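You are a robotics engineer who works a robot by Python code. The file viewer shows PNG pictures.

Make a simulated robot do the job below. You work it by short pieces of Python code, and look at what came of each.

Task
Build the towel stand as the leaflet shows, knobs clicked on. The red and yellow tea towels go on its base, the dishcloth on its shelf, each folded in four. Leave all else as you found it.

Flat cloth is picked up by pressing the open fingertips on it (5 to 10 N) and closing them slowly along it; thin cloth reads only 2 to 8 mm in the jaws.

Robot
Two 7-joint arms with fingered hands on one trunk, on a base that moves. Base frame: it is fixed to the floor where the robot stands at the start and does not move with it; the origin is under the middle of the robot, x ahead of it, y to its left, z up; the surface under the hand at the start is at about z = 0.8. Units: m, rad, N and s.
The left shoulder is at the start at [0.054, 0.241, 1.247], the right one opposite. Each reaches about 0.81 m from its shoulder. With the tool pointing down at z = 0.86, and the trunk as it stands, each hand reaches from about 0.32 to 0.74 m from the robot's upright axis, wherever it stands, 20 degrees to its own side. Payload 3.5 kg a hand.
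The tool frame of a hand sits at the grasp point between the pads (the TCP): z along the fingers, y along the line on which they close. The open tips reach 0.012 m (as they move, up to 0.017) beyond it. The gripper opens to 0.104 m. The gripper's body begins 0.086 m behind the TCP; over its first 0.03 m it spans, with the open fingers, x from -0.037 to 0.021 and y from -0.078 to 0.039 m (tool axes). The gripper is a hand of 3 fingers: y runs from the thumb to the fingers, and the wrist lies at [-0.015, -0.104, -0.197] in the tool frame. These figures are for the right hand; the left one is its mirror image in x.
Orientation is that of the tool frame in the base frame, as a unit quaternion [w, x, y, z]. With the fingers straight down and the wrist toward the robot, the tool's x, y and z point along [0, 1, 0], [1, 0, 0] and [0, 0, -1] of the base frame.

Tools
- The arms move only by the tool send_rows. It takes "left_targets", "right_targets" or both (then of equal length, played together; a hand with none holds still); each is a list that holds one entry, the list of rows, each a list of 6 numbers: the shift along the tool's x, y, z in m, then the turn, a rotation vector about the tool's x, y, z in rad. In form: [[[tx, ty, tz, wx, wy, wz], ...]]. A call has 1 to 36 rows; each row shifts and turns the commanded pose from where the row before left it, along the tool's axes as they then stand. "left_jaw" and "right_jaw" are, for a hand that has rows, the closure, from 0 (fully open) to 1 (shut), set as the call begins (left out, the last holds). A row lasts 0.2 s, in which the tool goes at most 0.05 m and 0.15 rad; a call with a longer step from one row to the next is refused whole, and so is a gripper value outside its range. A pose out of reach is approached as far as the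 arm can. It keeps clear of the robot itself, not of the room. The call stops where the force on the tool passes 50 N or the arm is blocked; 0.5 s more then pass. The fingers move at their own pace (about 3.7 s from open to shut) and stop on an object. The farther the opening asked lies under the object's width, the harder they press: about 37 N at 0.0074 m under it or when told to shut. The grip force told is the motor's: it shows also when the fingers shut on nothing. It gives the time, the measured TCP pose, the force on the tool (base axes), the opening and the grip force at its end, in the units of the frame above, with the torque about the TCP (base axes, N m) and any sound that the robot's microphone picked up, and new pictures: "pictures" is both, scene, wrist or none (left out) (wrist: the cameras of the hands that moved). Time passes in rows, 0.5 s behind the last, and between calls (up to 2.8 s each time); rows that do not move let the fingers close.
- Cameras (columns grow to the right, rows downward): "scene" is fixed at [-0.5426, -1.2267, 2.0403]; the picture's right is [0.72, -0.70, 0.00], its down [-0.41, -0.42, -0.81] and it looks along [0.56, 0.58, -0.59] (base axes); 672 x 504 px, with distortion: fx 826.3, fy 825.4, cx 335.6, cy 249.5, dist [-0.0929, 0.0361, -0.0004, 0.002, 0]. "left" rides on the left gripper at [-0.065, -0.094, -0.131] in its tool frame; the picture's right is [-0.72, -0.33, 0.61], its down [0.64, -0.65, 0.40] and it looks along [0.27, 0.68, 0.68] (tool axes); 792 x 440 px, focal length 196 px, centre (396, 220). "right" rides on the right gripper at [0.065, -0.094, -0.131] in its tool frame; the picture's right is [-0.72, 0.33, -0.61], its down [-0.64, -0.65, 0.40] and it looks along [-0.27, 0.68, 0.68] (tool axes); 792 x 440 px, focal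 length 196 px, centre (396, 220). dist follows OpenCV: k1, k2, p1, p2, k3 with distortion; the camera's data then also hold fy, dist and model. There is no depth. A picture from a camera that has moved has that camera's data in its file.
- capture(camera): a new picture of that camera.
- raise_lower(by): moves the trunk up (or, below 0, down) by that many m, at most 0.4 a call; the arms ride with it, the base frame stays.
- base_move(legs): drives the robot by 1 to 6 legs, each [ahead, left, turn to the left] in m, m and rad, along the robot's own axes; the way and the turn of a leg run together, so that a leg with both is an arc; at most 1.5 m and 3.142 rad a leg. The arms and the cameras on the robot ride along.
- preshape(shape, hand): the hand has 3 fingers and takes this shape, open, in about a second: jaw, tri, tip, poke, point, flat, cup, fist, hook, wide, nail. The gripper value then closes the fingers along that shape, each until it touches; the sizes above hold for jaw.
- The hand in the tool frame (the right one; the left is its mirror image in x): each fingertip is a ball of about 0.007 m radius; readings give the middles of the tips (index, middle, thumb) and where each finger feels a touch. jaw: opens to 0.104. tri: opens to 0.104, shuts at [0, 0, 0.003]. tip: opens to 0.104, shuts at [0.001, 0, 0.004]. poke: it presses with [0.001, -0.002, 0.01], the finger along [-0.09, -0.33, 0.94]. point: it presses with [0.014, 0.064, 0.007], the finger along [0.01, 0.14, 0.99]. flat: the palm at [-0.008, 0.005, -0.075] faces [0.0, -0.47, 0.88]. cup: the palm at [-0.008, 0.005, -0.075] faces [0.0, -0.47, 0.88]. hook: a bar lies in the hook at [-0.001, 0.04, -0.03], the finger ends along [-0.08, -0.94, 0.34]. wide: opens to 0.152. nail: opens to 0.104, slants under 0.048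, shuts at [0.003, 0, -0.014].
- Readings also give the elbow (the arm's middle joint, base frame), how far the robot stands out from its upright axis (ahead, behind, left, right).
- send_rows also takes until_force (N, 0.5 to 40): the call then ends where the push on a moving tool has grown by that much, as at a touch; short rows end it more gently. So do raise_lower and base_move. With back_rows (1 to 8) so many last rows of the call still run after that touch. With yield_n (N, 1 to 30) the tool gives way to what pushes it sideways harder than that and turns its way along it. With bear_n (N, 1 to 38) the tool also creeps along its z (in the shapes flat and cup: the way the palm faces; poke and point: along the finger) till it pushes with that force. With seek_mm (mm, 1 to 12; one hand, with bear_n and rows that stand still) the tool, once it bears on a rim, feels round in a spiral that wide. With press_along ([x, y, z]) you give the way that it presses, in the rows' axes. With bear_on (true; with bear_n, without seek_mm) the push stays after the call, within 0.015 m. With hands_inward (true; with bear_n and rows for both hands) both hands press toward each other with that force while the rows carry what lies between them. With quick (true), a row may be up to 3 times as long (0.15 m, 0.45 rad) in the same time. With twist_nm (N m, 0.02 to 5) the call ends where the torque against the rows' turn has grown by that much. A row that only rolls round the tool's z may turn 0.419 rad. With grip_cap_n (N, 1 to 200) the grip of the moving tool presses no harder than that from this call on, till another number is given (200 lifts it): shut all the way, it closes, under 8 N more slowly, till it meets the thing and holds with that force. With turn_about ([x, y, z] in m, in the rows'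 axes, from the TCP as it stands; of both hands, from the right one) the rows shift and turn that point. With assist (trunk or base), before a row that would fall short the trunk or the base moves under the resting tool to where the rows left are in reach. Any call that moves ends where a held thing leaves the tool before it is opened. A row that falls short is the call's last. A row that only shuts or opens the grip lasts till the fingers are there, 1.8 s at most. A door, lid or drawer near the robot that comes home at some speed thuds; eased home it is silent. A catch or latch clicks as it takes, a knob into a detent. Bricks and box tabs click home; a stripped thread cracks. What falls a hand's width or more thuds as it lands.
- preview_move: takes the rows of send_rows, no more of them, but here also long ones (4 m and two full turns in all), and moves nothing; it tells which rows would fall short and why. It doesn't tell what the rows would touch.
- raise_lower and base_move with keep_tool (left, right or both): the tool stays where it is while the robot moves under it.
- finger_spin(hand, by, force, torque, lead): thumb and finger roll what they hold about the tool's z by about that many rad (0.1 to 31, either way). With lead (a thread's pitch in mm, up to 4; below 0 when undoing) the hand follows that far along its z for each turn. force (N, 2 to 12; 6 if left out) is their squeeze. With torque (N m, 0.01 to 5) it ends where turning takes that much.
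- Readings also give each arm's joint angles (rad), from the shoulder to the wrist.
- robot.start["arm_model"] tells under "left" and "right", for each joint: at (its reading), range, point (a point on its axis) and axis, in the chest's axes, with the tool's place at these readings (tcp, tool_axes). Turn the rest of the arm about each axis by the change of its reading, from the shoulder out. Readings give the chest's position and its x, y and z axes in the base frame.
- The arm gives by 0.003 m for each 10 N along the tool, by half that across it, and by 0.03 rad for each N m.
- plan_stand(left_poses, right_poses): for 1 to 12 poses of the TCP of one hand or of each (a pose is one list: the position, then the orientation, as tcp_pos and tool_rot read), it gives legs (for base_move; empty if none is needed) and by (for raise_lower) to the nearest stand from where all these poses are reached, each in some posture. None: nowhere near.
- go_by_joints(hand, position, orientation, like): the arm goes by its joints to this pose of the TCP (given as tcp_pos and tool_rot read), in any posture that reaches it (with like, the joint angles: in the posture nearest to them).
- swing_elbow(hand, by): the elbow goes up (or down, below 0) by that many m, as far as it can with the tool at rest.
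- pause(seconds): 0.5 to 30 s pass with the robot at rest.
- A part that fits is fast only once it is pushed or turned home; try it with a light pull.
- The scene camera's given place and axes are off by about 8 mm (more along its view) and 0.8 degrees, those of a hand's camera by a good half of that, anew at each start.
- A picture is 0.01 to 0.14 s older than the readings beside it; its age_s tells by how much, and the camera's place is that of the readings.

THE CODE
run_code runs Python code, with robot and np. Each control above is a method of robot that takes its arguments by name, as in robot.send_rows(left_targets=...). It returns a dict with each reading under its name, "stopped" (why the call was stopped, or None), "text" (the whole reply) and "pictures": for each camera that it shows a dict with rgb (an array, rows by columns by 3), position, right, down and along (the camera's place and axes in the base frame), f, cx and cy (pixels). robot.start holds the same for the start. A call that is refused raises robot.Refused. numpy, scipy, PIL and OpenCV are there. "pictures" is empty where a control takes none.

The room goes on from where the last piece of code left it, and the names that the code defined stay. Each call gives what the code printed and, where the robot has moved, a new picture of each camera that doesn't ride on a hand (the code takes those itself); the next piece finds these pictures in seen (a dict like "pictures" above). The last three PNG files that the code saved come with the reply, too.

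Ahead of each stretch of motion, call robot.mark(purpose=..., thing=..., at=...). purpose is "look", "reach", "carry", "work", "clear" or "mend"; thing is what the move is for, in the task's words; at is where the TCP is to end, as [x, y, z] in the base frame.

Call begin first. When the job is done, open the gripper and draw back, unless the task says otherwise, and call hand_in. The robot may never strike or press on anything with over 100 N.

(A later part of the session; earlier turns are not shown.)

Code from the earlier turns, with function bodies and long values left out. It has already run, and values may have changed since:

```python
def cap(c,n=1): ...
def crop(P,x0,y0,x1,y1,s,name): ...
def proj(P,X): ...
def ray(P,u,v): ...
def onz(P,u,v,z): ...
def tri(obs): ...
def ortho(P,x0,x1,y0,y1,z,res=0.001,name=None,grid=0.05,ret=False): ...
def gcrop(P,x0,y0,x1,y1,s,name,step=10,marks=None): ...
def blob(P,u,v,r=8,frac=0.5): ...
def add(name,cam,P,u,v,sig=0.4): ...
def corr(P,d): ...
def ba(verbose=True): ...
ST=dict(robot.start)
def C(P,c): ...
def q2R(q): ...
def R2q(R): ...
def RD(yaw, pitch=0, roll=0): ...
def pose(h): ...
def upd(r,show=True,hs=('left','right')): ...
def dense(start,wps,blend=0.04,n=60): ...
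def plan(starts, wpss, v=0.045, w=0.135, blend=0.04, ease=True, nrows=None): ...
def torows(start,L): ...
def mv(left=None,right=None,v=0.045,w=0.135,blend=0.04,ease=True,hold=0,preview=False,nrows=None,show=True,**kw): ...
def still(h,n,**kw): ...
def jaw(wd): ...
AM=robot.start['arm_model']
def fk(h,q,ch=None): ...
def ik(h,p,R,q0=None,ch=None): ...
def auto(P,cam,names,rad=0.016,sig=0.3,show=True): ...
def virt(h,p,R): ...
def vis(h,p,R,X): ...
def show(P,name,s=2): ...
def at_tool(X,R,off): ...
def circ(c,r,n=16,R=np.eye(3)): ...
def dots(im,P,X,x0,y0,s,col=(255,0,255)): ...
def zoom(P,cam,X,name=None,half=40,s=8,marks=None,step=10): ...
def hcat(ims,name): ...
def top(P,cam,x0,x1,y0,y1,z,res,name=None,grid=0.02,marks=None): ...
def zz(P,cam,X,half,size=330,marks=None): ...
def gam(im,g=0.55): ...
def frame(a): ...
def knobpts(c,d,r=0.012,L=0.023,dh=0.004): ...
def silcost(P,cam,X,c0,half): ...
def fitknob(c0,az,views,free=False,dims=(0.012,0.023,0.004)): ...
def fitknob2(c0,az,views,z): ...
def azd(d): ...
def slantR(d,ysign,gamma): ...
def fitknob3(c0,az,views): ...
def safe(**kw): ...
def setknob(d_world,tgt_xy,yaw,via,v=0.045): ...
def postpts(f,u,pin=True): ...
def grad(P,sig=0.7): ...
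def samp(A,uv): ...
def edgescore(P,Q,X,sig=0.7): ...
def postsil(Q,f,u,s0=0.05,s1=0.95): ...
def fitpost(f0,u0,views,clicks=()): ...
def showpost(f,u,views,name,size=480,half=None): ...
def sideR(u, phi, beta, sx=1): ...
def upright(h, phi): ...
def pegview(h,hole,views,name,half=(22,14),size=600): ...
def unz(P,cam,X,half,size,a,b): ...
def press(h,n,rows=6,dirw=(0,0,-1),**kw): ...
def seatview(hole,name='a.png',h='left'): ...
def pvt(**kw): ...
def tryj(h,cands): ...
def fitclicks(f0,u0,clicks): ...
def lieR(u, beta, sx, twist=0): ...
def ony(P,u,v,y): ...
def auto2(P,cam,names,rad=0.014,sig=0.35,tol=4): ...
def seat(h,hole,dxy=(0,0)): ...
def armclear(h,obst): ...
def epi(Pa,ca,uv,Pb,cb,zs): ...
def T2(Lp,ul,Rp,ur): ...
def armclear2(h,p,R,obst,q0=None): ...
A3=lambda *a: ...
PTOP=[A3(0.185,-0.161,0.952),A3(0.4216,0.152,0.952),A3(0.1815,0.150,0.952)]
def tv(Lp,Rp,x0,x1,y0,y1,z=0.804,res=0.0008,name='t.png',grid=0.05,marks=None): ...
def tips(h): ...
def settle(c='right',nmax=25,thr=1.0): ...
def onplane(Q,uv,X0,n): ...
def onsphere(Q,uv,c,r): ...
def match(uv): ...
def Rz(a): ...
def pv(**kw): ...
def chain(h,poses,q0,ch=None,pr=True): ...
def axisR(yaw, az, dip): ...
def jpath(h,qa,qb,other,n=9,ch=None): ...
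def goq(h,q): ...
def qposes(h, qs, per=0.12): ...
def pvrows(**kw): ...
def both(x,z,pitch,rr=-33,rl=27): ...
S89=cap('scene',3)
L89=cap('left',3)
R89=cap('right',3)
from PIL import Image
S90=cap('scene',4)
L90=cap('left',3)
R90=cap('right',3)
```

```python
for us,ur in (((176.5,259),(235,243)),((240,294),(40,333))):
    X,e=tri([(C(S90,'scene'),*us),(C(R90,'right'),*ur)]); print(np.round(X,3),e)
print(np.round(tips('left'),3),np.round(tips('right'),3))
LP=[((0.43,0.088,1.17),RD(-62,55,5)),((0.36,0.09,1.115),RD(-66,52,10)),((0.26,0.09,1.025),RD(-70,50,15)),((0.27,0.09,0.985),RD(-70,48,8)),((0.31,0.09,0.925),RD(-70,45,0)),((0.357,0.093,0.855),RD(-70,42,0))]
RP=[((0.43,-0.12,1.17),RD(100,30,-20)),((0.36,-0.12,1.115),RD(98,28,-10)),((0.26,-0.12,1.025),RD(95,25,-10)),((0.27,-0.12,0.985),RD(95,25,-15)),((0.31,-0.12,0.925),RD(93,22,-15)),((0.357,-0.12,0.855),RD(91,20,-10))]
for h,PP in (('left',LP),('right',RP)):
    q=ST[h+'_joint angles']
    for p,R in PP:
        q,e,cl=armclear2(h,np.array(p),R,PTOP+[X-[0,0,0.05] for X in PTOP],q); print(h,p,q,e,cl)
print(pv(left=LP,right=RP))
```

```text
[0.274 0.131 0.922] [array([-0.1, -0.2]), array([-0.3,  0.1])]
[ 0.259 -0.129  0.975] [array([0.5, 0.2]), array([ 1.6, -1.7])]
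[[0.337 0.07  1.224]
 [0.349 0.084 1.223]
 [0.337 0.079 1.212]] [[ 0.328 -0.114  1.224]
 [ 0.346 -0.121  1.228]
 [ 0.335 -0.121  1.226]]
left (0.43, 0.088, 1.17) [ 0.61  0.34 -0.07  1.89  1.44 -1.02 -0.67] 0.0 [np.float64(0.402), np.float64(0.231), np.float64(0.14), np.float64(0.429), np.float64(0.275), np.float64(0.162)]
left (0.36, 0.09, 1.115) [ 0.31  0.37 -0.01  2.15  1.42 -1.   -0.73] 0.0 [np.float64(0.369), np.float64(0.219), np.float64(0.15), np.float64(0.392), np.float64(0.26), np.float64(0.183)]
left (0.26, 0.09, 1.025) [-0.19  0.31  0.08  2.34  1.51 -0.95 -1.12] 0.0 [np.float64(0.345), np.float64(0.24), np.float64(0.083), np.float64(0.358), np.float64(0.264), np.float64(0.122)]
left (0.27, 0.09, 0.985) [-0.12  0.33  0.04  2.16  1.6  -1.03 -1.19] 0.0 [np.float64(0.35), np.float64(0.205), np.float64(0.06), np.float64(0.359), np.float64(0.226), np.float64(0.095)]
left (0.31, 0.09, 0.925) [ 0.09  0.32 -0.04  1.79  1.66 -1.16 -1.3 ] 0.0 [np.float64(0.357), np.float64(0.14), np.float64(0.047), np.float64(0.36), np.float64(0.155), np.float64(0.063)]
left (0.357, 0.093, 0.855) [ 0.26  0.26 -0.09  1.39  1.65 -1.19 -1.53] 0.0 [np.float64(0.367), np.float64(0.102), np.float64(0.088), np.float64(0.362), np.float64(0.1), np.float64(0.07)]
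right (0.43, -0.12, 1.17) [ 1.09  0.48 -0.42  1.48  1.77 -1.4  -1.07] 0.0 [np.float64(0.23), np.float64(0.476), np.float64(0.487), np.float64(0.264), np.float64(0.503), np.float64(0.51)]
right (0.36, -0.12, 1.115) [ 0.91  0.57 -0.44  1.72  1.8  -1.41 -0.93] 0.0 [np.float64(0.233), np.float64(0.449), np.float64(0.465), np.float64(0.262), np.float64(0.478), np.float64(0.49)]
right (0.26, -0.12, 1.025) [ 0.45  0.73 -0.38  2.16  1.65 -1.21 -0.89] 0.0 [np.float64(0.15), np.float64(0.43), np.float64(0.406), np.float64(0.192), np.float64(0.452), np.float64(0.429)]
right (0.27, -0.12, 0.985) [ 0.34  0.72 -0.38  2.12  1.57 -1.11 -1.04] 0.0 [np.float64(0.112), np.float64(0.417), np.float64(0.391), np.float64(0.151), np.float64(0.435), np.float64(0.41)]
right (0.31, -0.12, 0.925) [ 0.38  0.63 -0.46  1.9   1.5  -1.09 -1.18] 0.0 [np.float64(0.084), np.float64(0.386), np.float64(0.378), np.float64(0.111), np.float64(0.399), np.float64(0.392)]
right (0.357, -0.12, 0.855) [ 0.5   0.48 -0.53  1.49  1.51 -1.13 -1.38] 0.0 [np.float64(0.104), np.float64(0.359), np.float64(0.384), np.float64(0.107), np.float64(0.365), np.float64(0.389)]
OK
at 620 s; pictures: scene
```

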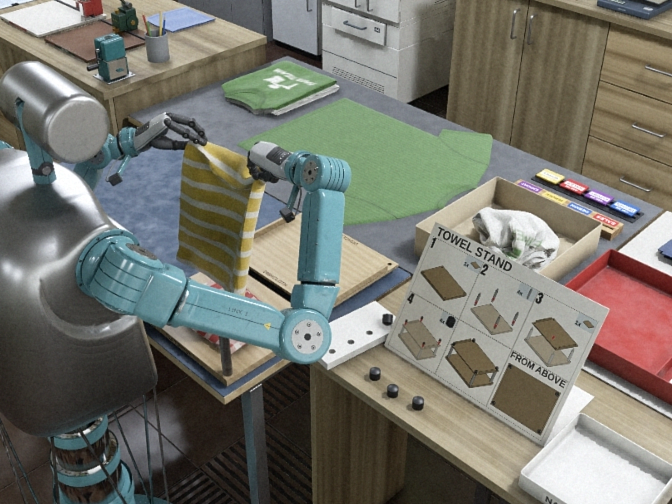

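```python
Q=C(R90,'right')
pr=pose('right')[0]
for r_ in (0.30,0.32):
    print(r_,[np.round(x,3) for x in onsphere(Q,(40,333),pr,r_)])
# white stripes on the crease
sc=[(256,195),(252,215),(249,234),(245,253),(241,272),(238,290)]
rc=[(343,276),(297,284),(246,293),(196,305),(145,317),(95,329)]
for a,b in zip(sc,rc):
    X,e=tri([(C(S90,'scene'),*a),(Q,*b)]); print(np.round(X,3),np.round(e,1).tolist())
for a,b in zip(sc[:-1],rc[1:]):
    X,e=tri([(C(S90,'scene'),*a),(Q,*b)]); print('shift',np.round(X,3),np.round(e,1).tolist())
gcrop(S90,165,130,285,310,6,'s.png',10)
```

```text
0.3 [array([ 0.259, -0.353,  1.4  ]), array([ 0.259, -0.11 ,  0.936])]
0.32 [array([ 0.259, -0.364,  1.42 ]), array([ 0.259, -0.099,  0.916])]
[ 0.338 -0.1    1.169] [[0.2, -0.2], [-0.6, -0.2]]
[ 0.325 -0.099  1.127] [[-0.0, -0.3], [-0.8, 0.3]]
[ 0.308 -0.107  1.091] [[0.1, 0.1], [0.3, -0.2]]
[ 0.298 -0.104  1.047] [[0.4, 0.3], [1.1, -1.2]]
[ 0.287 -0.101  1.001] [[0.8, 0.5], [1.9, -2.3]]
[ 0.276 -0.1    0.959] [[0.9, 0.5], [2.3, -2.7]]
shift [ 0.31  -0.138  1.176] [[1.8, 9.3], [26.6, -12.5]]
shift [ 0.287 -0.161  1.16 ] [[4.3, 5.5], [21.4, -20.2]]
shift [ 0.281 -0.155  1.12 ] [[4.0, 3.2], [14.2, -16.7]]
shift [ 0.276 -0.144  1.073] [[3.7, 2.2], [11.4, -14.1]]
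shift [ 0.269 -0.134  1.025] [[3.5, 1.7], [10.3, -12.6]]
at 620 s; pictures: s.png
```

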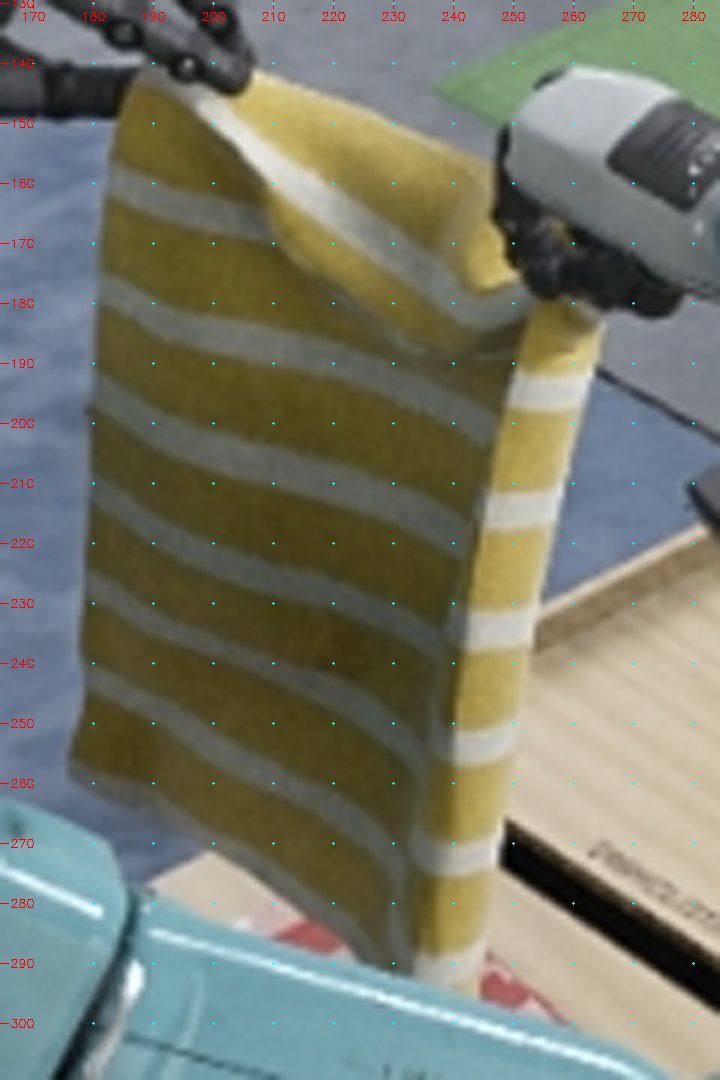

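```python
LP=[((0.47,0.078,1.175),RD(-78,55,0))]; RP=[((0.47,-0.128,1.178),RD(95,28,-35))]
print(pv(left=LP,right=RP))
robot.mark(purpose='carry',thing='yellow tea towel',at=[0.47,-0.128,1.178])
safe(left=LP,right=RP,v=0.03,w=0.1,hold=3)
settle('right')
S91=cap('scene',4); L91=cap('left',3); R91=cap('right',3)
gcrop(S91,150,110,370,380,4,'s.png',20); show(L91,'l.png'); show(R91,'r.png')
```

```text
OK
t 623.3 stopped: None
  left [0.4703 0.0778 1.1745] yaw -77.7 z [ 0.17 -0.8  -0.57] F [-1.9, 2.0, -4.2] w 0.0 g 26.0
  right [ 0.4696 -0.1281  1.1776] yaw 94.9 z [ 0.54  0.43 -0.73] F [0.4, 0.8, 0.4] w 0.0 g 2.9
  | left_mean force: [-1.84, 1.96, -4.23] | right_mean force: [0.24, 0.87, 0.62] | left joints allow a turn about the tool's z of: [1.047, -4.014] | right joints allow a turn about the tool's z of: [2.793, -2.443]
settled after 10 t None 0
at 627 s; pictures: scene, s.png, l.png, r.png
```

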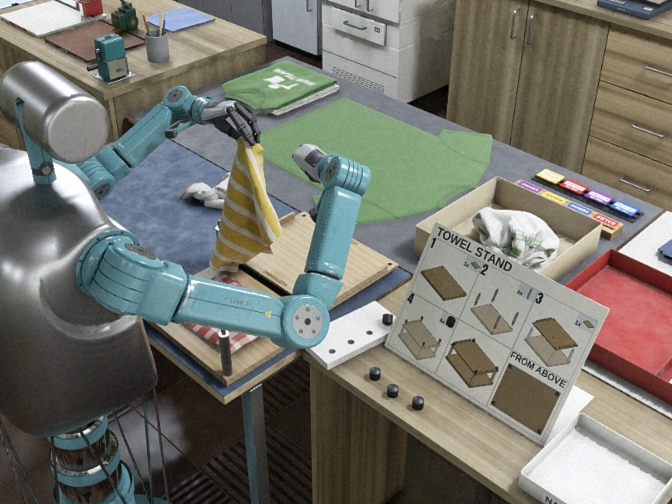

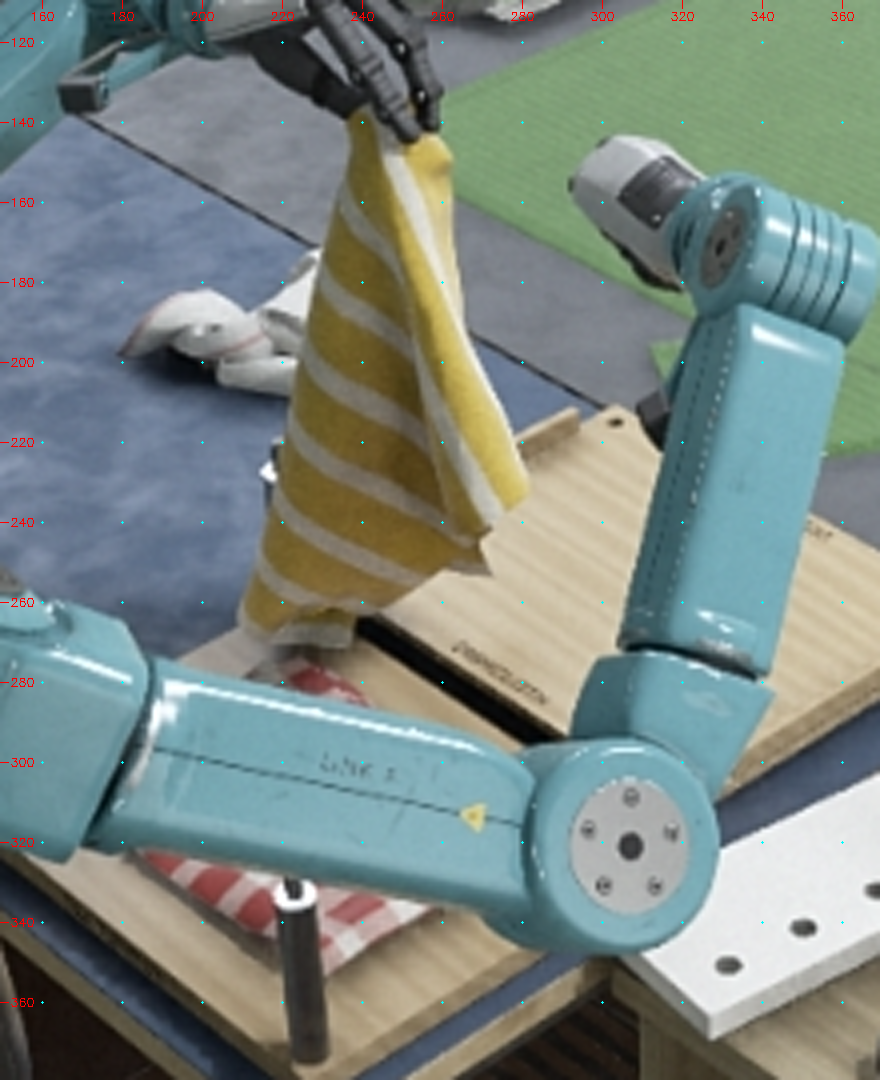

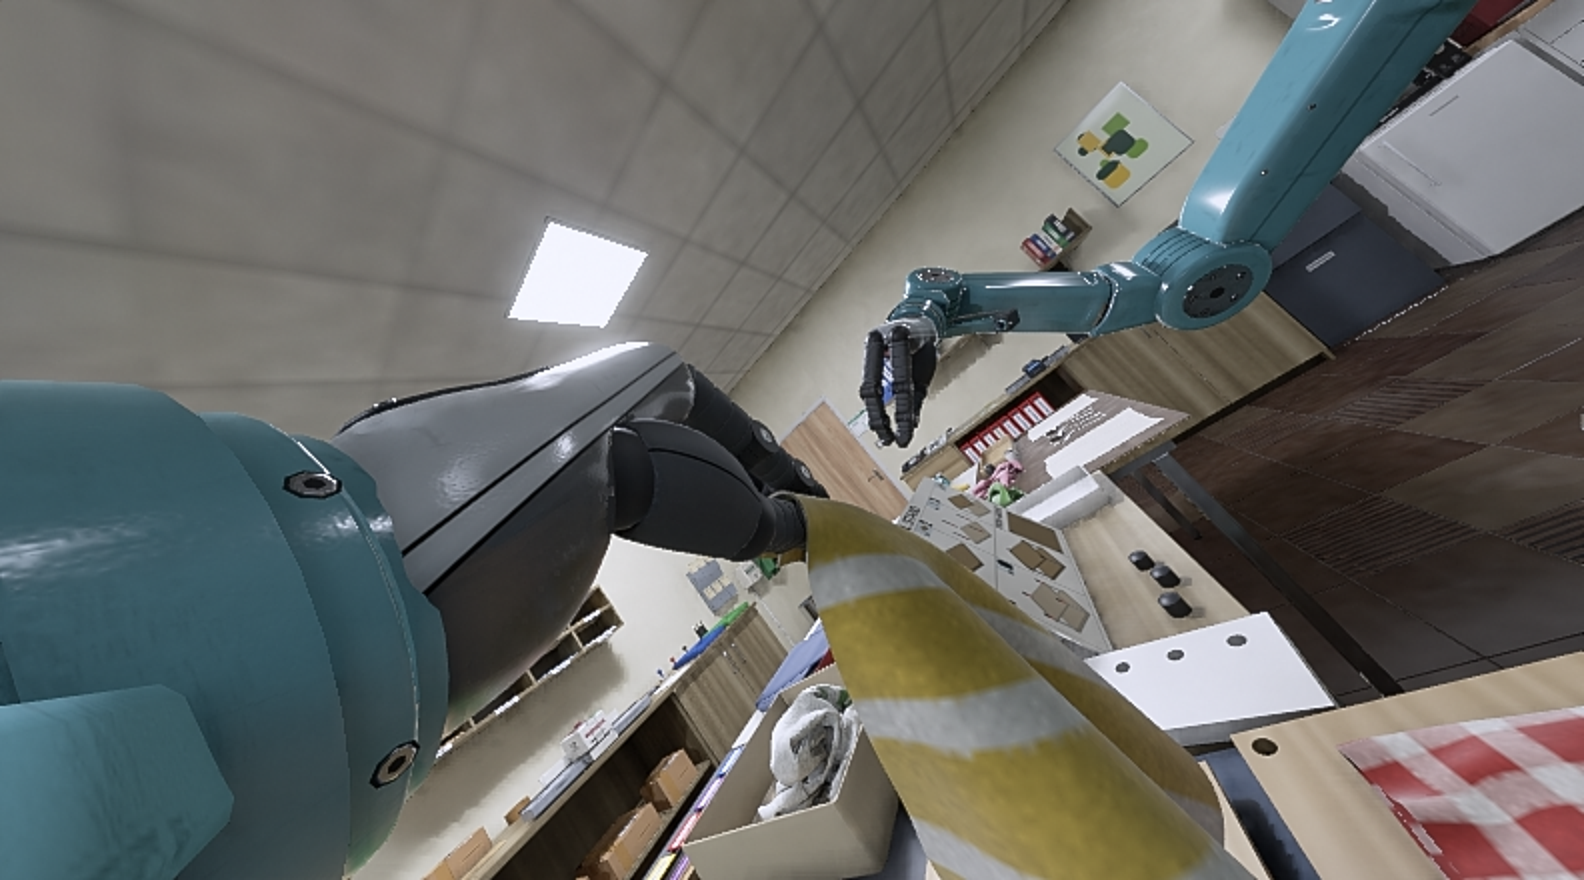

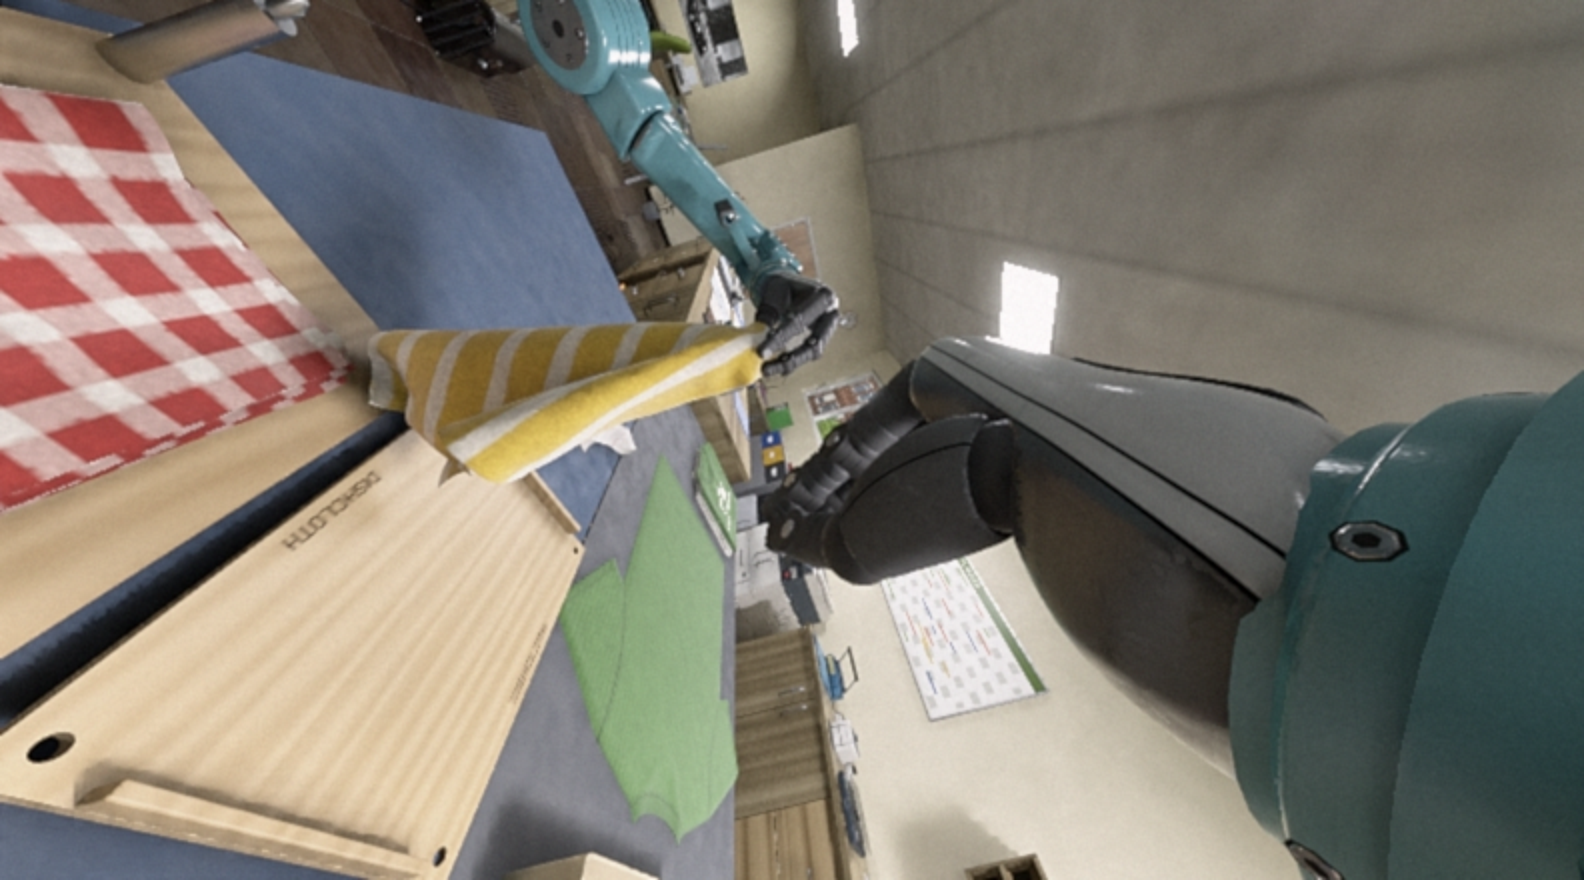

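```python
S91=cap('scene',6); L91=cap('left',3); R91=cap('right',6)
a=gcrop(S91,200,125,300,285,7,'s.png',10)
b=gcrop(R91,170,150,400,260,6,'r.png',10)
```

```text
at 627 s; pictures: s.png, r.png
```

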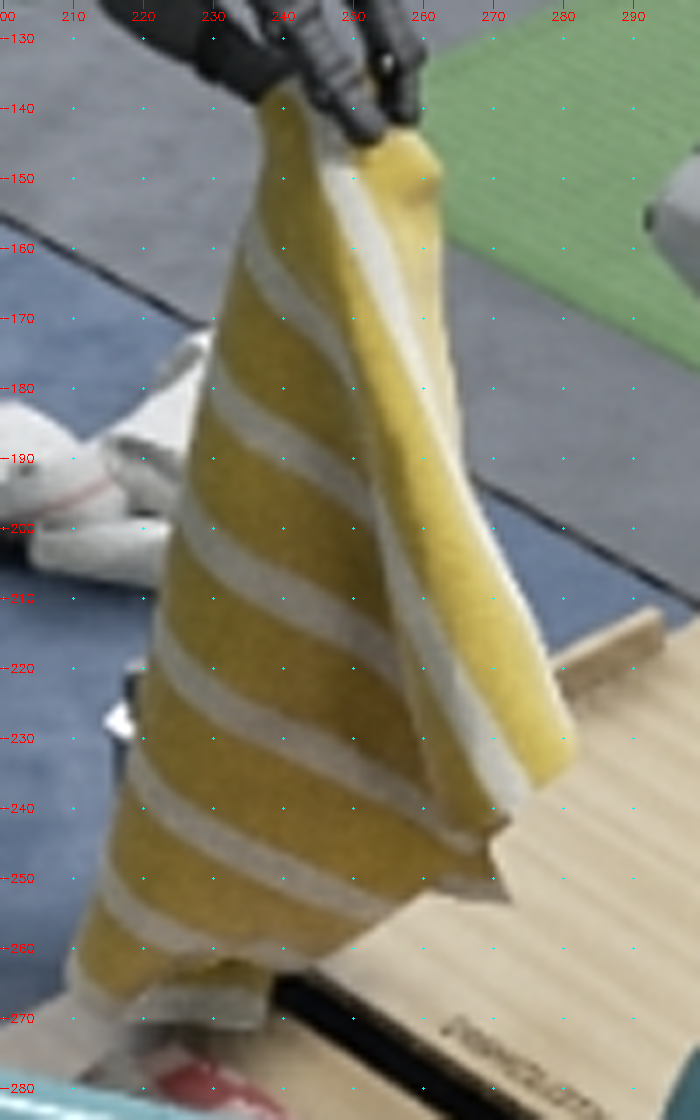

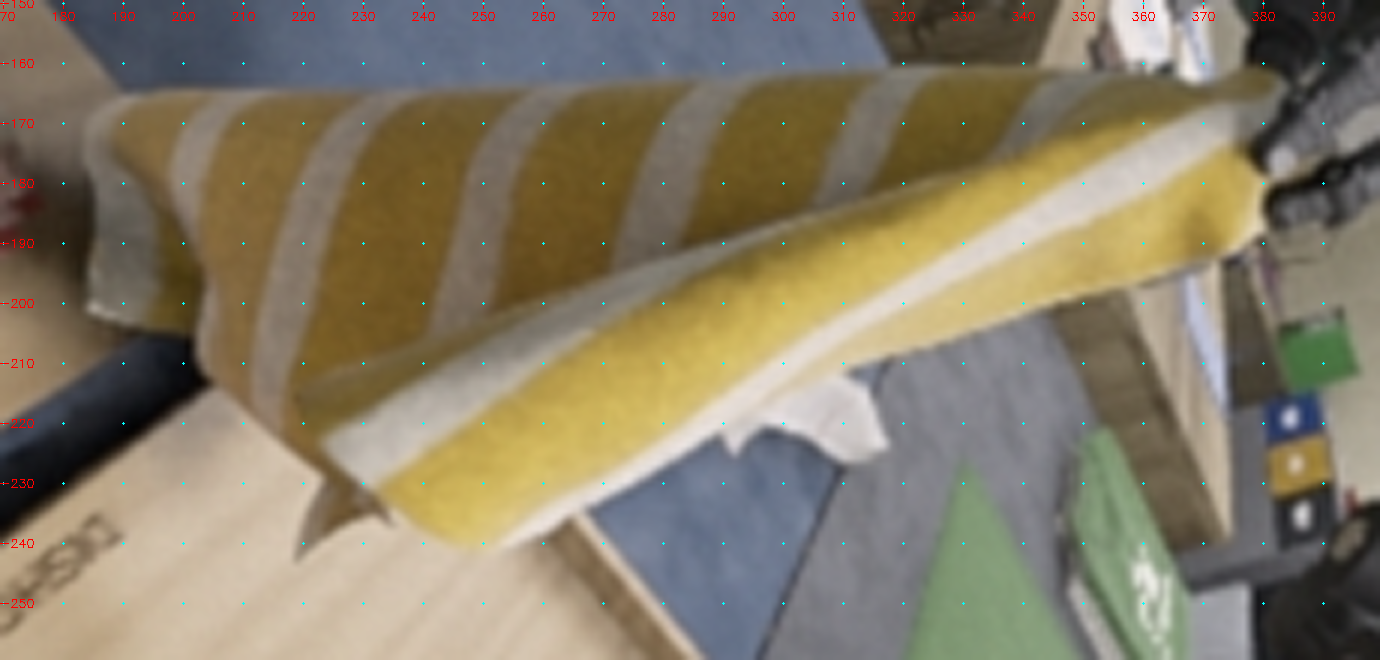

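```python
QS=C(S91,'scene');QR=C(R91,'right'); pl=pose('left')[0]
for nm,a,b in (('A',(281,233),(250,241)),('B',(272.5,253.3),(219,243)),('B2',(272,241.5),(235,237)),('bot1',(237,271),(184,201)),('bot2',(210,265),(184,168)),('v',(260,251),(222,228)),('v2',(245,260),(203,210))):
    X,e=tri([(QS,*a),(QR,*b)]); print(nm,np.round(X,3),np.round(e,1).tolist(),'dist %.3f'%np.linalg.norm(X-pl))
print(ST['left_fingertips'],ST['right_fingertips'])
```

```text
A [0.485 0.005 0.959] [[-0.4, -0.7], [-1.3, 0.9]] dist 0.228
B [0.495 0.051 0.87 ] [[-0.1, -0.1], [-0.2, 0.2]] dist 0.306
B2 [0.487 0.04  0.913] [[0.1, 0.1], [0.2, -0.2]] dist 0.264
bot1 [0.421 0.101 0.827] [[-0.0, -0.0], [-0.1, 0.1]] dist 0.351
bot2 [0.374 0.141 0.842] [[1.1, 1.9], [3.5, -1.4]] dist 0.352
v [0.481 0.081 0.868] [[0.2, 0.2], [0.4, -0.3]] dist 0.307
v2 [0.443 0.093 0.852] [[0.3, 0.4], [0.6, -0.4]] dist 0.324
[[-0.0067, 0.0068, 0.0052], [0.0118, 0.004, 0.0049], [-0.0008, -0.0077, 0.0044]] [[0.0083, 0.0052, 0.0035], [-0.0101, -0.0051, -0.0001], [0.0003, 0.0039, -0.0034]]
at 627 s; pictures: none, as the robot has not moved
```

```python
print(ST['trunk travel left (down, up)'],ST['stands out'])
for h in ('left','right'): print(h,ST[h+'_joint angles'],np.round(AM[h]['range'],2).tolist())
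print('left')
for p,R in (((0.38,0.07,1.45),RD(-90,60,0)),((0.36,0.07,1.52),RD(-95,70,0)),((0.34,0.05,1.52),RD(-110,70,0)),((0.34,0.05,1.52),RD(-110,55,0))):
    chain('left',[(p,R)],ST['left_joint angles'])
print('right')
# pointing up: pitch 180; tool y then has heading yaw+180
for yaw in (90,130,180):
    ps=[((0.42,-0.14,1.16),RD(95,60,-20)),((0.40,-0.12,1.17),RD((90+yaw)/2,100,-10)),((0.39,-0.05,1.19),RD(yaw,140,0)),((0.38,0.0,1.22),RD(yaw,170,0)),((0.38,0.02,1.31),RD(yaw,170,0))]
    print(yaw); chain('right',ps,ST['right_joint angles'])
```

```text
[-0.348, 0.407] [0.61, 0.24, 0.4, 0.45]
left [0.97, 0.36, -0.26, 1.271, 1.92, -1.244, -1.051] [[-1.15, 2.97], [-0.4, 2.57], [-2.57, 2.57], [0.03, 2.51], [-2.86, 2.86], [-2.01, 2.01], [-3.0, 3.0]]
right [1.021, 0.508, -0.398, 1.625, 1.55, -1.182, -1.079] [[-1.15, 2.97], [-0.4, 2.57], [-2.57, 2.57], [0.03, 2.51], [-2.86, 2.86], [-2.01, 2.01], [-3.0, 3.0]]
left
[0.38 0.07 1.45] [ 1.5   0.35 -0.26  1.28  2.05 -1.33 -0.54] 0.0 0.0 elbow [0.23 0.32 1.23] forearm down -54
[0.36 0.07 1.52] [ 1.59  0.29 -0.21  1.2   2.14 -1.27 -0.52] 0.0 0.0 elbow [0.24 0.3  1.26] forearm down -56
[0.34 0.05 1.52] [ 1.66  0.16 -0.19  0.97  2.26 -1.46 -0.61] 0.0 0.0 elbow [0.25 0.26 1.28] forearm down -49
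[0.34 0.05 1.52] [ 1.91  0.14 -0.25  0.65  2.15 -1.73 -0.67] 0.0 0.0 elbow [0.23 0.26 1.35] forearm down -45
right
90
[ 0.42 -0.14  1.16] [ 0.72  0.39 -0.09  1.53  1.99 -1.26 -1.21] 0.0 0.0 elbow [ 0.13 -0.37  1.04] forearm down -26
[ 0.4  -0.12  1.17] [ 0.55  0.02  0.1   1.36  2.33 -1.33 -1.43] 0.0 0.0 elbow [ 0.11 -0.27  0.99] forearm down -8
[ 0.39 -0.05  1.19] [ 0.75 -0.37  0.16  0.75  2.7  -1.73 -1.75] 0.0 0.0 elbow [ 0.14 -0.15  1.04] forearm down 15
[0.38 0.   1.22] [ 1.14 -0.37  0.37  0.11  2.83 -1.98 -1.82] 0.0873 0.262 elbow [ 0.21 -0.16  1.13] forearm down 28
[0.38 0.02 1.31] [ 1.32 -0.37  0.38  0.06  2.83 -1.98 -1.88] 0.1017 0.266 elbow [ 0.22 -0.16  1.18] forearm down 20
130
[ 0.42 -0.14  1.16] [ 0.72  0.39 -0.09  1.53  1.99 -1.26 -1.21] 0.0 0.0 elbow [ 0.13 -0.37  1.04] forearm down -26
[ 0.4  -0.12  1.17] [ 0.79  0.05  0.04  0.95  2.41 -1.65 -1.32] 0.0 0.0 elbow [ 0.16 -0.27  1.04] forearm down 1
[ 0.39 -0.05  1.19] [ 1.04 -0.32  0.08  0.2   2.81 -1.98 -1.22] 0.0046 0.009 elbow [ 0.2  -0.17  1.11] forearm down 28
[0.38 0.   1.22] [ 1.09 -0.37  0.34  0.06  2.83 -1.92 -1.18] 0.0872 0.229 elbow [ 0.2  -0.16  1.12] forearm down 32
[0.38 0.02 1.31] [ 1.27 -0.37  0.34  0.06  2.83 -1.81 -1.21] 0.1128 0.293 elbow [ 0.22 -0.16  1.17] forearm down 23
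180
[ 0.42 -0.14  1.16] [ 0.72  0.39 -0.09  1.53  1.99 -1.26 -1.21] 0.0 0.0 elbow [ 0.13 -0.37  1.04] forearm down -26
[ 0.4  -0.12  1.17] [ 1.1   0.1  -0.46  0.44  2.83 -1.98 -1.29] 0.0185 0.045 elbow [ 0.22 -0.28  1.11] forearm down 15
[ 0.39 -0.05  1.19] [ 1.04 -0.37  0.05  0.19  2.83 -1.98 -0.41] 0.0184 0.039 elbow [ 0.19 -0.15  1.11] forearm down 28
[0.38 0.   1.22] [ 1.06 -0.37  0.1   0.06  2.83 -1.74 -0.41] 0.0806 0.196 elbow [ 0.2  -0.15  1.12] forearm down 34
[0.38 0.02 1.31] [ 1.25 -0.37  0.12  0.06  2.83 -1.62 -0.39] 0.1097 0.273 elbow [ 0.22 -0.15  1.16] forearm down 24
at 627 s; pictures: none, as the robot has not moved
```

```python
cp=np.array(ST['chest position']); cR=np.array(ST['chest axes']).T
for dz in (0.12,0.2):
    ch=(cp+[0,0,dz],cR); print('trunk',dz)
    ps=[((0.43,0.07,1.175+dz),RD(-100,35,0)),((0.38,0.06,1.28),RD(-130,5,0)),((0.33,0.05,1.27),RD(-160,-15,10)),((0.33,0.05,1.27),RD(-180,-25,20)),((0.33,0.05,1.27),RD(-200,-25,30))]
    chain('left',ps,ST['left_joint angles'],ch)
    ps=[((0.35,-0.15,1.15),RD(60,20,20)),((0.28,-0.12,1.08),RD(10,5,60)),((0.31,-0.02,1.06),RD(0,0,75)),((0.31,-0.02,1.06),RD(-30,0,75)),((0.31,-0.02,1.06),RD(30,0,75))]
    chain('right',ps,ST['right_joint angles'],ch)
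```

```text
trunk 0.12
[0.43  0.07  1.295] [ 1.28  0.31 -0.45  1.01  1.89 -1.68 -1.09] 0.0 0.0 elbow [0.23 0.3  1.29] forearm down -23
[0.38 0.06 1.28] [ 1.54  0.22 -0.87  0.99  1.87 -1.98 -1.31] 0.0 0.0 elbow [0.25 0.27 1.35] forearm down -24
[0.33 0.05 1.27] [ 1.52  0.3  -0.96  1.52  1.82 -1.98 -1.54] 0.0 0.0 elbow [0.24 0.29 1.35] forearm down -30
[0.33 0.05 1.27] [ 1.47  0.37 -0.91  1.68  1.77 -1.97 -1.96] 0.0 0.0 elbow [0.23 0.31 1.33] forearm down -33
[0.33 0.05 1.27] [ 1.49  0.41 -0.96  1.56  1.91 -1.98 -2.47] 0.0 0.0 elbow [0.23 0.32 1.34] forearm down -29
[ 0.35 -0.15  1.15] [ 0.69  0.69 -0.45  1.78  1.65 -1.24 -0.42] 0.0 0.0 elbow [ 0.1  -0.44  1.19] forearm down -20
[ 0.28 -0.12  1.08] [-0.04  0.49 -0.13  2.1   1.29 -0.9   0.34] 0.0 0.0 elbow [-0.06 -0.4   1.1 ] forearm down -11
[ 0.31 -0.02  1.06] [-0.03  0.15 -0.27  1.92  1.11 -0.72  0.41] 0.0 0.0 elbow [-0.06 -0.3   1.07] forearm down -5
[ 0.31 -0.02  1.06] [-0.39 -0.37 -0.2   2.06  0.58 -0.46  0.38] 0.0 0.0 elbow [-0.16 -0.15  1.11] forearm down 3
[ 0.31 -0.02  1.06] [ 0.3   0.01 -0.07  1.51  1.35 -1.4   0.03] 0.0 0.0 elbow [ 0.04 -0.26  1.08] forearm down -3
trunk 0.2
[0.43  0.07  1.375] [ 1.28  0.31 -0.45  1.01  1.89 -1.68 -1.09] 0.0 0.0 elbow [0.23 0.3  1.37] forearm down -23
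[0.38 0.06 1.28] [ 1.33  0.21 -0.78  1.06  1.68 -1.95 -1.38] 0.0 0.0 elbow [0.24 0.27 1.37] forearm down -19
[0.33 0.05 1.27] [ 1.28  0.29 -0.9   1.6   1.6  -1.98 -1.61] 0.0 0.0 elbow [0.23 0.29 1.36] forearm down -28
[0.33 0.05 1.27] [ 1.24  0.37 -0.88  1.75  1.57 -1.94 -2.03] 0.0 0.0 elbow [0.22 0.31 1.35] forearm down -30
[0.33 0.05 1.27] [ 1.25  0.39 -0.88  1.62  1.7  -1.98 -2.55] 0.0 0.0 elbow [0.22 0.32 1.35] forearm down -26
[ 0.35 -0.15  1.15] [ 0.56  0.64 -0.47  1.66  1.62 -1.17 -0.63] 0.0 0.0 elbow [ 0.08 -0.43  1.24] forearm down -9
[ 0.28 -0.12  1.08] [-0.05  0.52 -0.26  1.86  1.48 -0.71  0.02] 0.0 0.0 elbow [-0.06 -0.4   1.18] forearm down 6
[ 0.31 -0.02  1.06] [ 0.    0.19 -0.36  1.62  1.48 -0.55 -0.01] 0.0 0.0 elbow [-0.05 -0.31  1.15] forearm down 12
[ 0.31 -0.02  1.06] [-0.31 -0.24 -0.19  1.76  1.12 -0.24 -0.05] 0.0 0.0 elbow [-0.14 -0.18  1.17] forearm down 16
[ 0.31 -0.02  1.06] [ 0.34  0.09 -0.21  1.19  1.54 -1.25 -0.25] 0.0 0.0 elbow [ 0.05 -0.28  1.17] forearm down 15
at 627 s; pictures: none, as the robot has not moved
```

```python
ch=(cp+[0,0,0.27],cR)
LP=[((0.42,0.07,1.37),RD(-100,30,10)),((0.37,0.07,1.30),RD(-130,-5,20)),((0.33,0.06,1.28),RD(-160,-25,20)),((0.32,0.05,1.28),RD(-175,-35,15))]
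chain('left',LP,ST['left_joint angles'],ch)
RP=[((0.42,-0.15,1.37),RD(80,25,-20)),((0.36,-0.17,1.27),RD(55,15,10)),((0.31,-0.18,1.18),RD(25,5,40)),((0.28,-0.18,1.12),RD(0,0,60))]
chain('right',RP+[((0.33,-0.02,1.07),RD(0,0,70)),((0.36,-0.02,1.07),RD(-30,0,70))],ST['right_joint angles'],ch)
```

```text
[0.42 0.07 1.37] [ 1.03  0.42 -0.47  1.34  1.78 -1.48 -1.15] 0.0 0.0 elbow [0.19 0.33 1.38] forearm down -24
[0.37 0.07 1.3 ] [ 1.07  0.45 -0.75  1.62  1.53 -1.66 -1.45] 0.0 0.0 elbow [0.19 0.34 1.38] forearm down -24
[0.33 0.06 1.28] [ 1.1   0.46 -0.93  1.86  1.41 -1.75 -1.76] 0.0 0.0 elbow [0.19 0.34 1.39] forearm down -23
[0.32 0.05 1.28] [ 1.14  0.44 -1.04  1.96  1.3  -1.8  -1.86] 0.0 0.0 elbow [0.2  0.33 1.39] forearm down -22
[ 0.42 -0.15  1.37] [ 0.8   0.63 -0.39  1.85  1.43 -1.16 -0.77] 0.0 0.0 elbow [ 0.13 -0.43  1.35] forearm down -32
[ 0.36 -0.17  1.27] [ 0.6   0.7  -0.41  1.9   1.37 -1.2  -0.32] 0.0 0.0 elbow [ 0.08 -0.45  1.33] forearm down -21
[ 0.31 -0.18  1.18] [ 0.2   0.69 -0.27  1.87  1.39 -1.01  0.02] 0.0 0.0 elbow [-0.   -0.45  1.29] forearm down -5
[ 0.28 -0.18  1.12] [-0.18  0.5  -0.1   1.82  1.49 -0.7   0.03] 0.0 0.0 elbow [-0.1  -0.4   1.26] forearm down 11
[ 0.33 -0.02  1.07] [ 0.08  0.08 -0.27  1.35  1.52 -0.62 -0.26] 0.0 0.0 elbow [-0.03 -0.28  1.22] forearm down 20
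[ 0.36 -0.02  1.07] [-0.09 -0.22 -0.15  1.43  1.34 -0.17 -0.29] 0.0 0.0 elbow [-0.08 -0.19  1.23] forearm down 22
at 627 s; pictures: none, as the robot has not moved
```

```python
robot.mark(purpose='mend',thing='yellow tea towel',at=[0.33,0.06,1.28])
upd(robot.raise_lower(by=0.27))
LP=[((0.42,0.07,1.37),RD(-100,30,10)),((0.37,0.07,1.31),RD(-130,-5,20)),((0.33,0.06,1.29),RD(-165,-25,20))]
RP=[((0.41,-0.16,1.35),RD(75,22,-15)),((0.34,-0.18,1.23),RD(40,10,25)),((0.29,-0.18,1.13),RD(5,0,58))]
safe(left=LP,right=RP,v=0.04,w=0.13,right_jaw=jaw(0.05),hold=2)
print(ST['left_joint angles'],ST['right_joint angles'])
settle('right')
S92=cap('scene',4); L92=cap('left',3); R92=cap('right',3)
gcrop(S92,110,60,350,360,4,'s.png',20); show(L92,'l.png'); show(R92,'r.png')
```

```text
t 630.5 stopped: None
  left [0.4698 0.0781 1.4438] yaw -78.2 z [ 0.17 -0.8  -0.58] F [-2.6, 1.6, -3.5] w 0.0 g 26.2
  right [ 0.4704 -0.128   1.4473] yaw 95.1 z [ 0.54  0.43 -0.72] F [-1.0, 1.8, 0.7] w 0.0 g 2.9
t 635.3 stopped: None
  left [0.3296 0.0593 1.2912] yaw -165.0 z [ 0.47 -0.23 -0.85] F [0.0, 1.2, -0.5] w 0.0 g 25.9
  right [ 0.2875 -0.1802  1.1313] yaw 5.0 z [-0.08  0.85 -0.53] F [2.4, 2.6, 0.8] w 0.0506 g 0.1
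  | left_mean force: [0.07, 1.22, -0.56] | right_mean force: [2.22, 2.68, 0.55] | left joints allow a turn about the tool's z of: [2.793, -2.793] | right joints allow a turn about the tool's z of: [3.316, -1.745]
[1.098, 0.424, -0.956, 1.686, 1.454, -1.765, -1.934] [-0.073, 0.489, -0.122, 1.702, 1.461, -0.846, 0.042]
settled after 2 t None 1
at 637 s; pictures: scene, s.png, l.png, r.png
```

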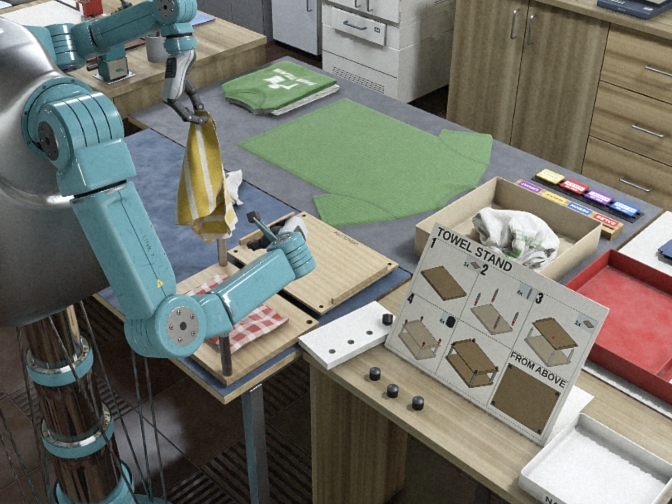

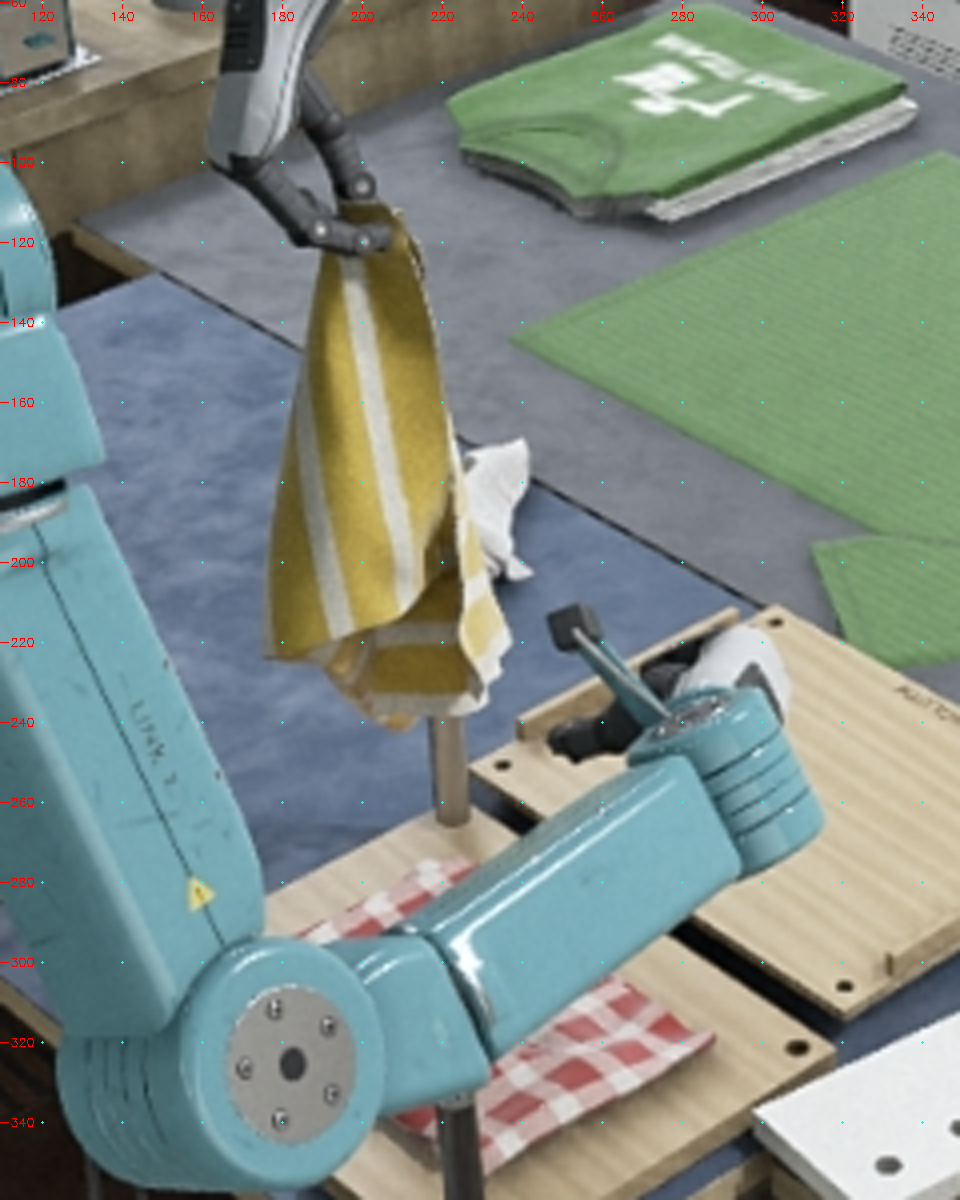

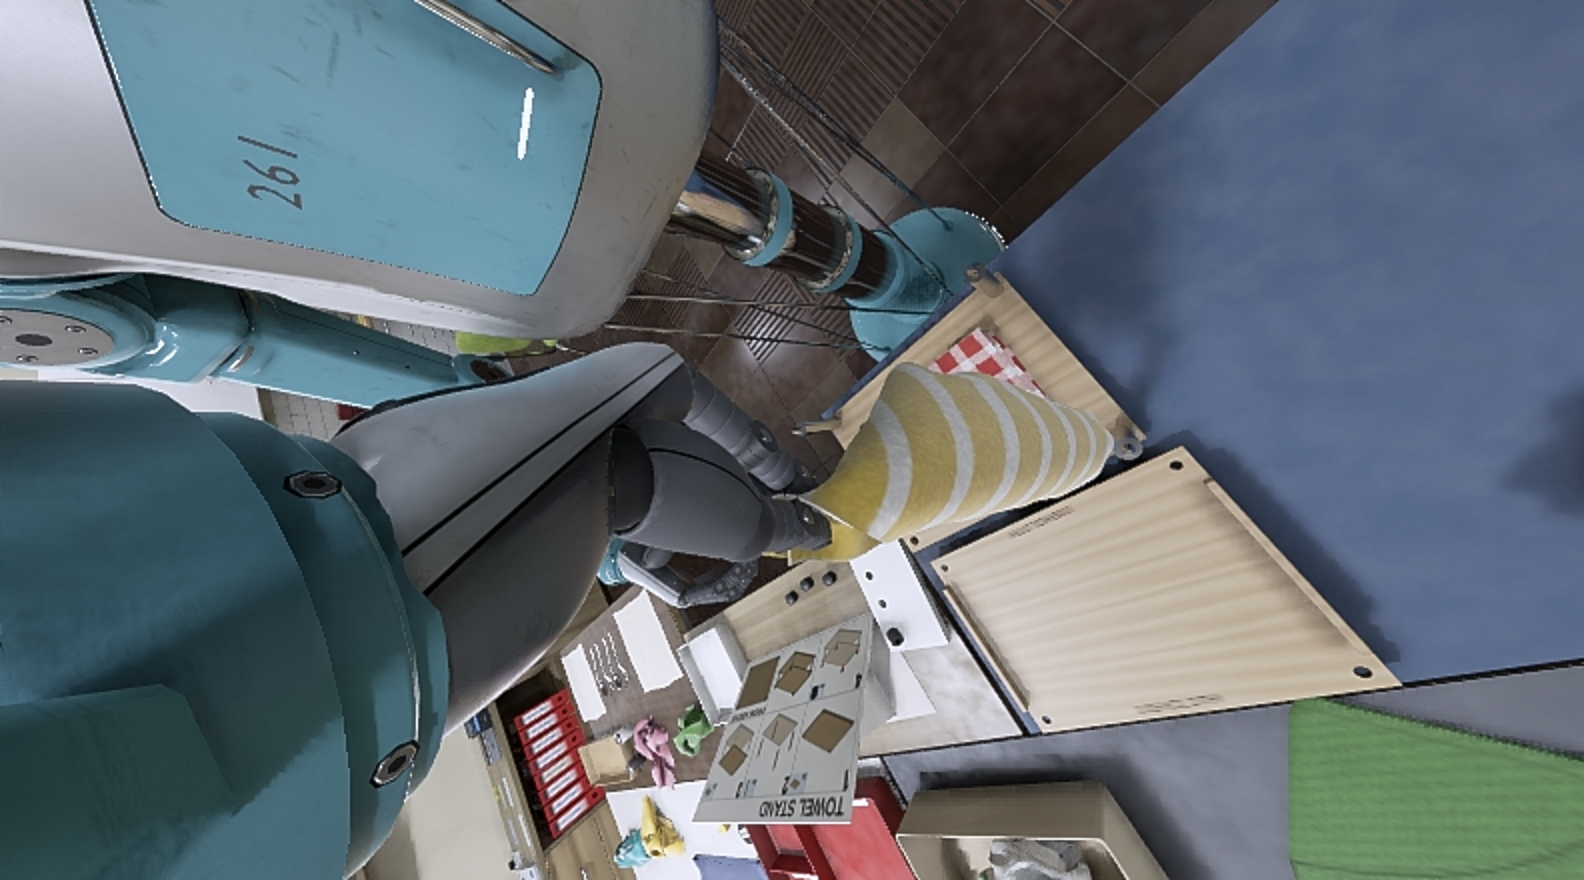

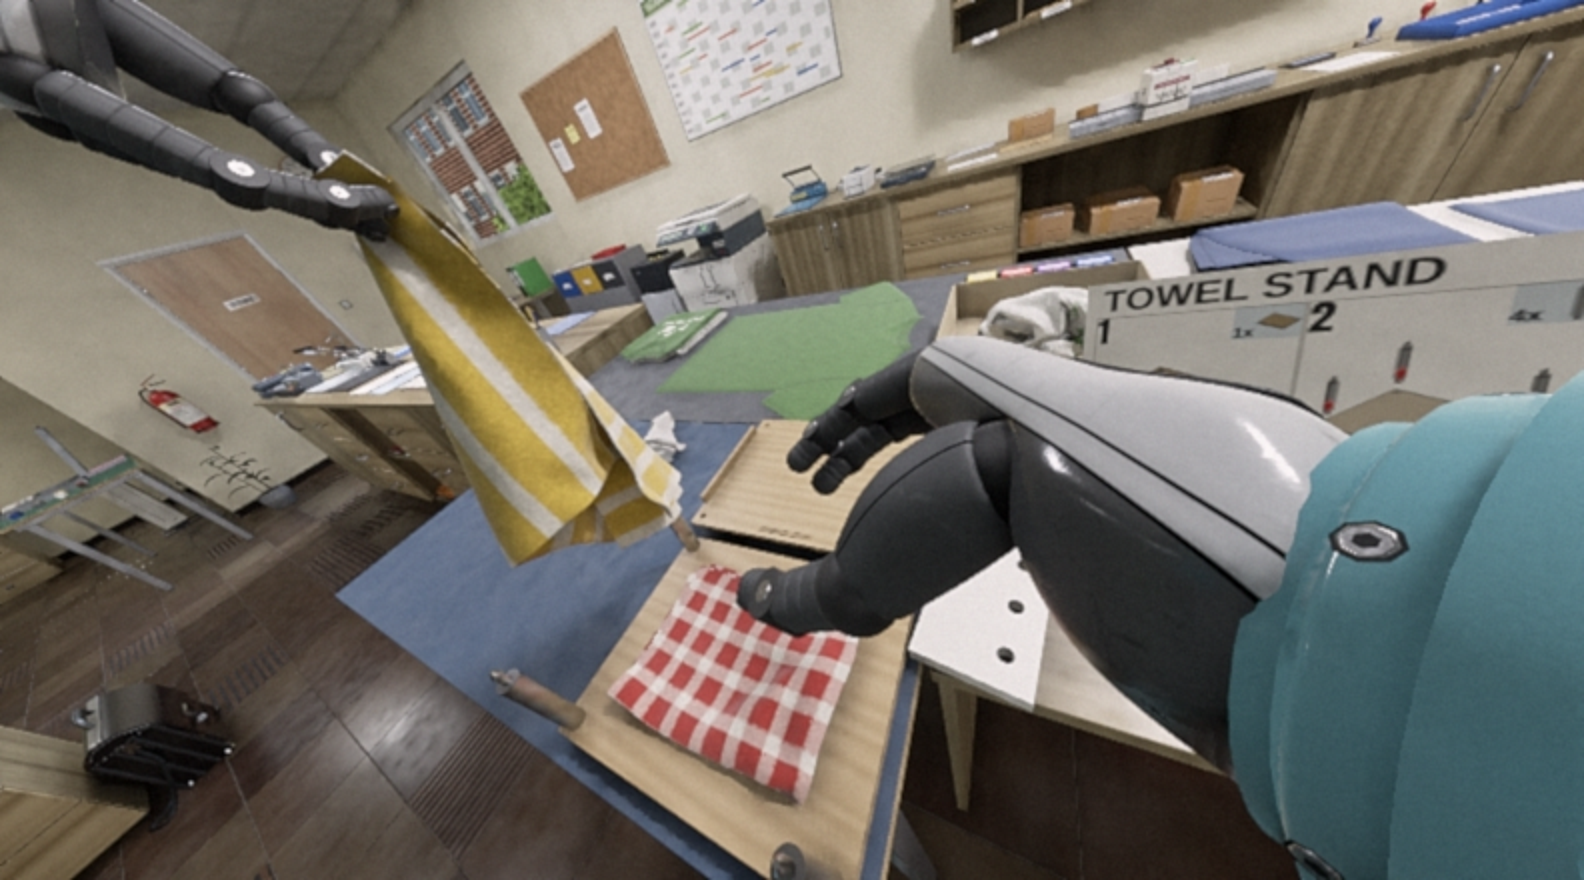

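```python
S92=cap('scene',6); R92=cap('right',6)
a=gcrop(S92,165,105,250,250,8,'s.png',10)
b=gcrop(R92,200,150,360,295,7,'r.png',10)
```

```text
at 637 s; pictures: s.png, r.png
```

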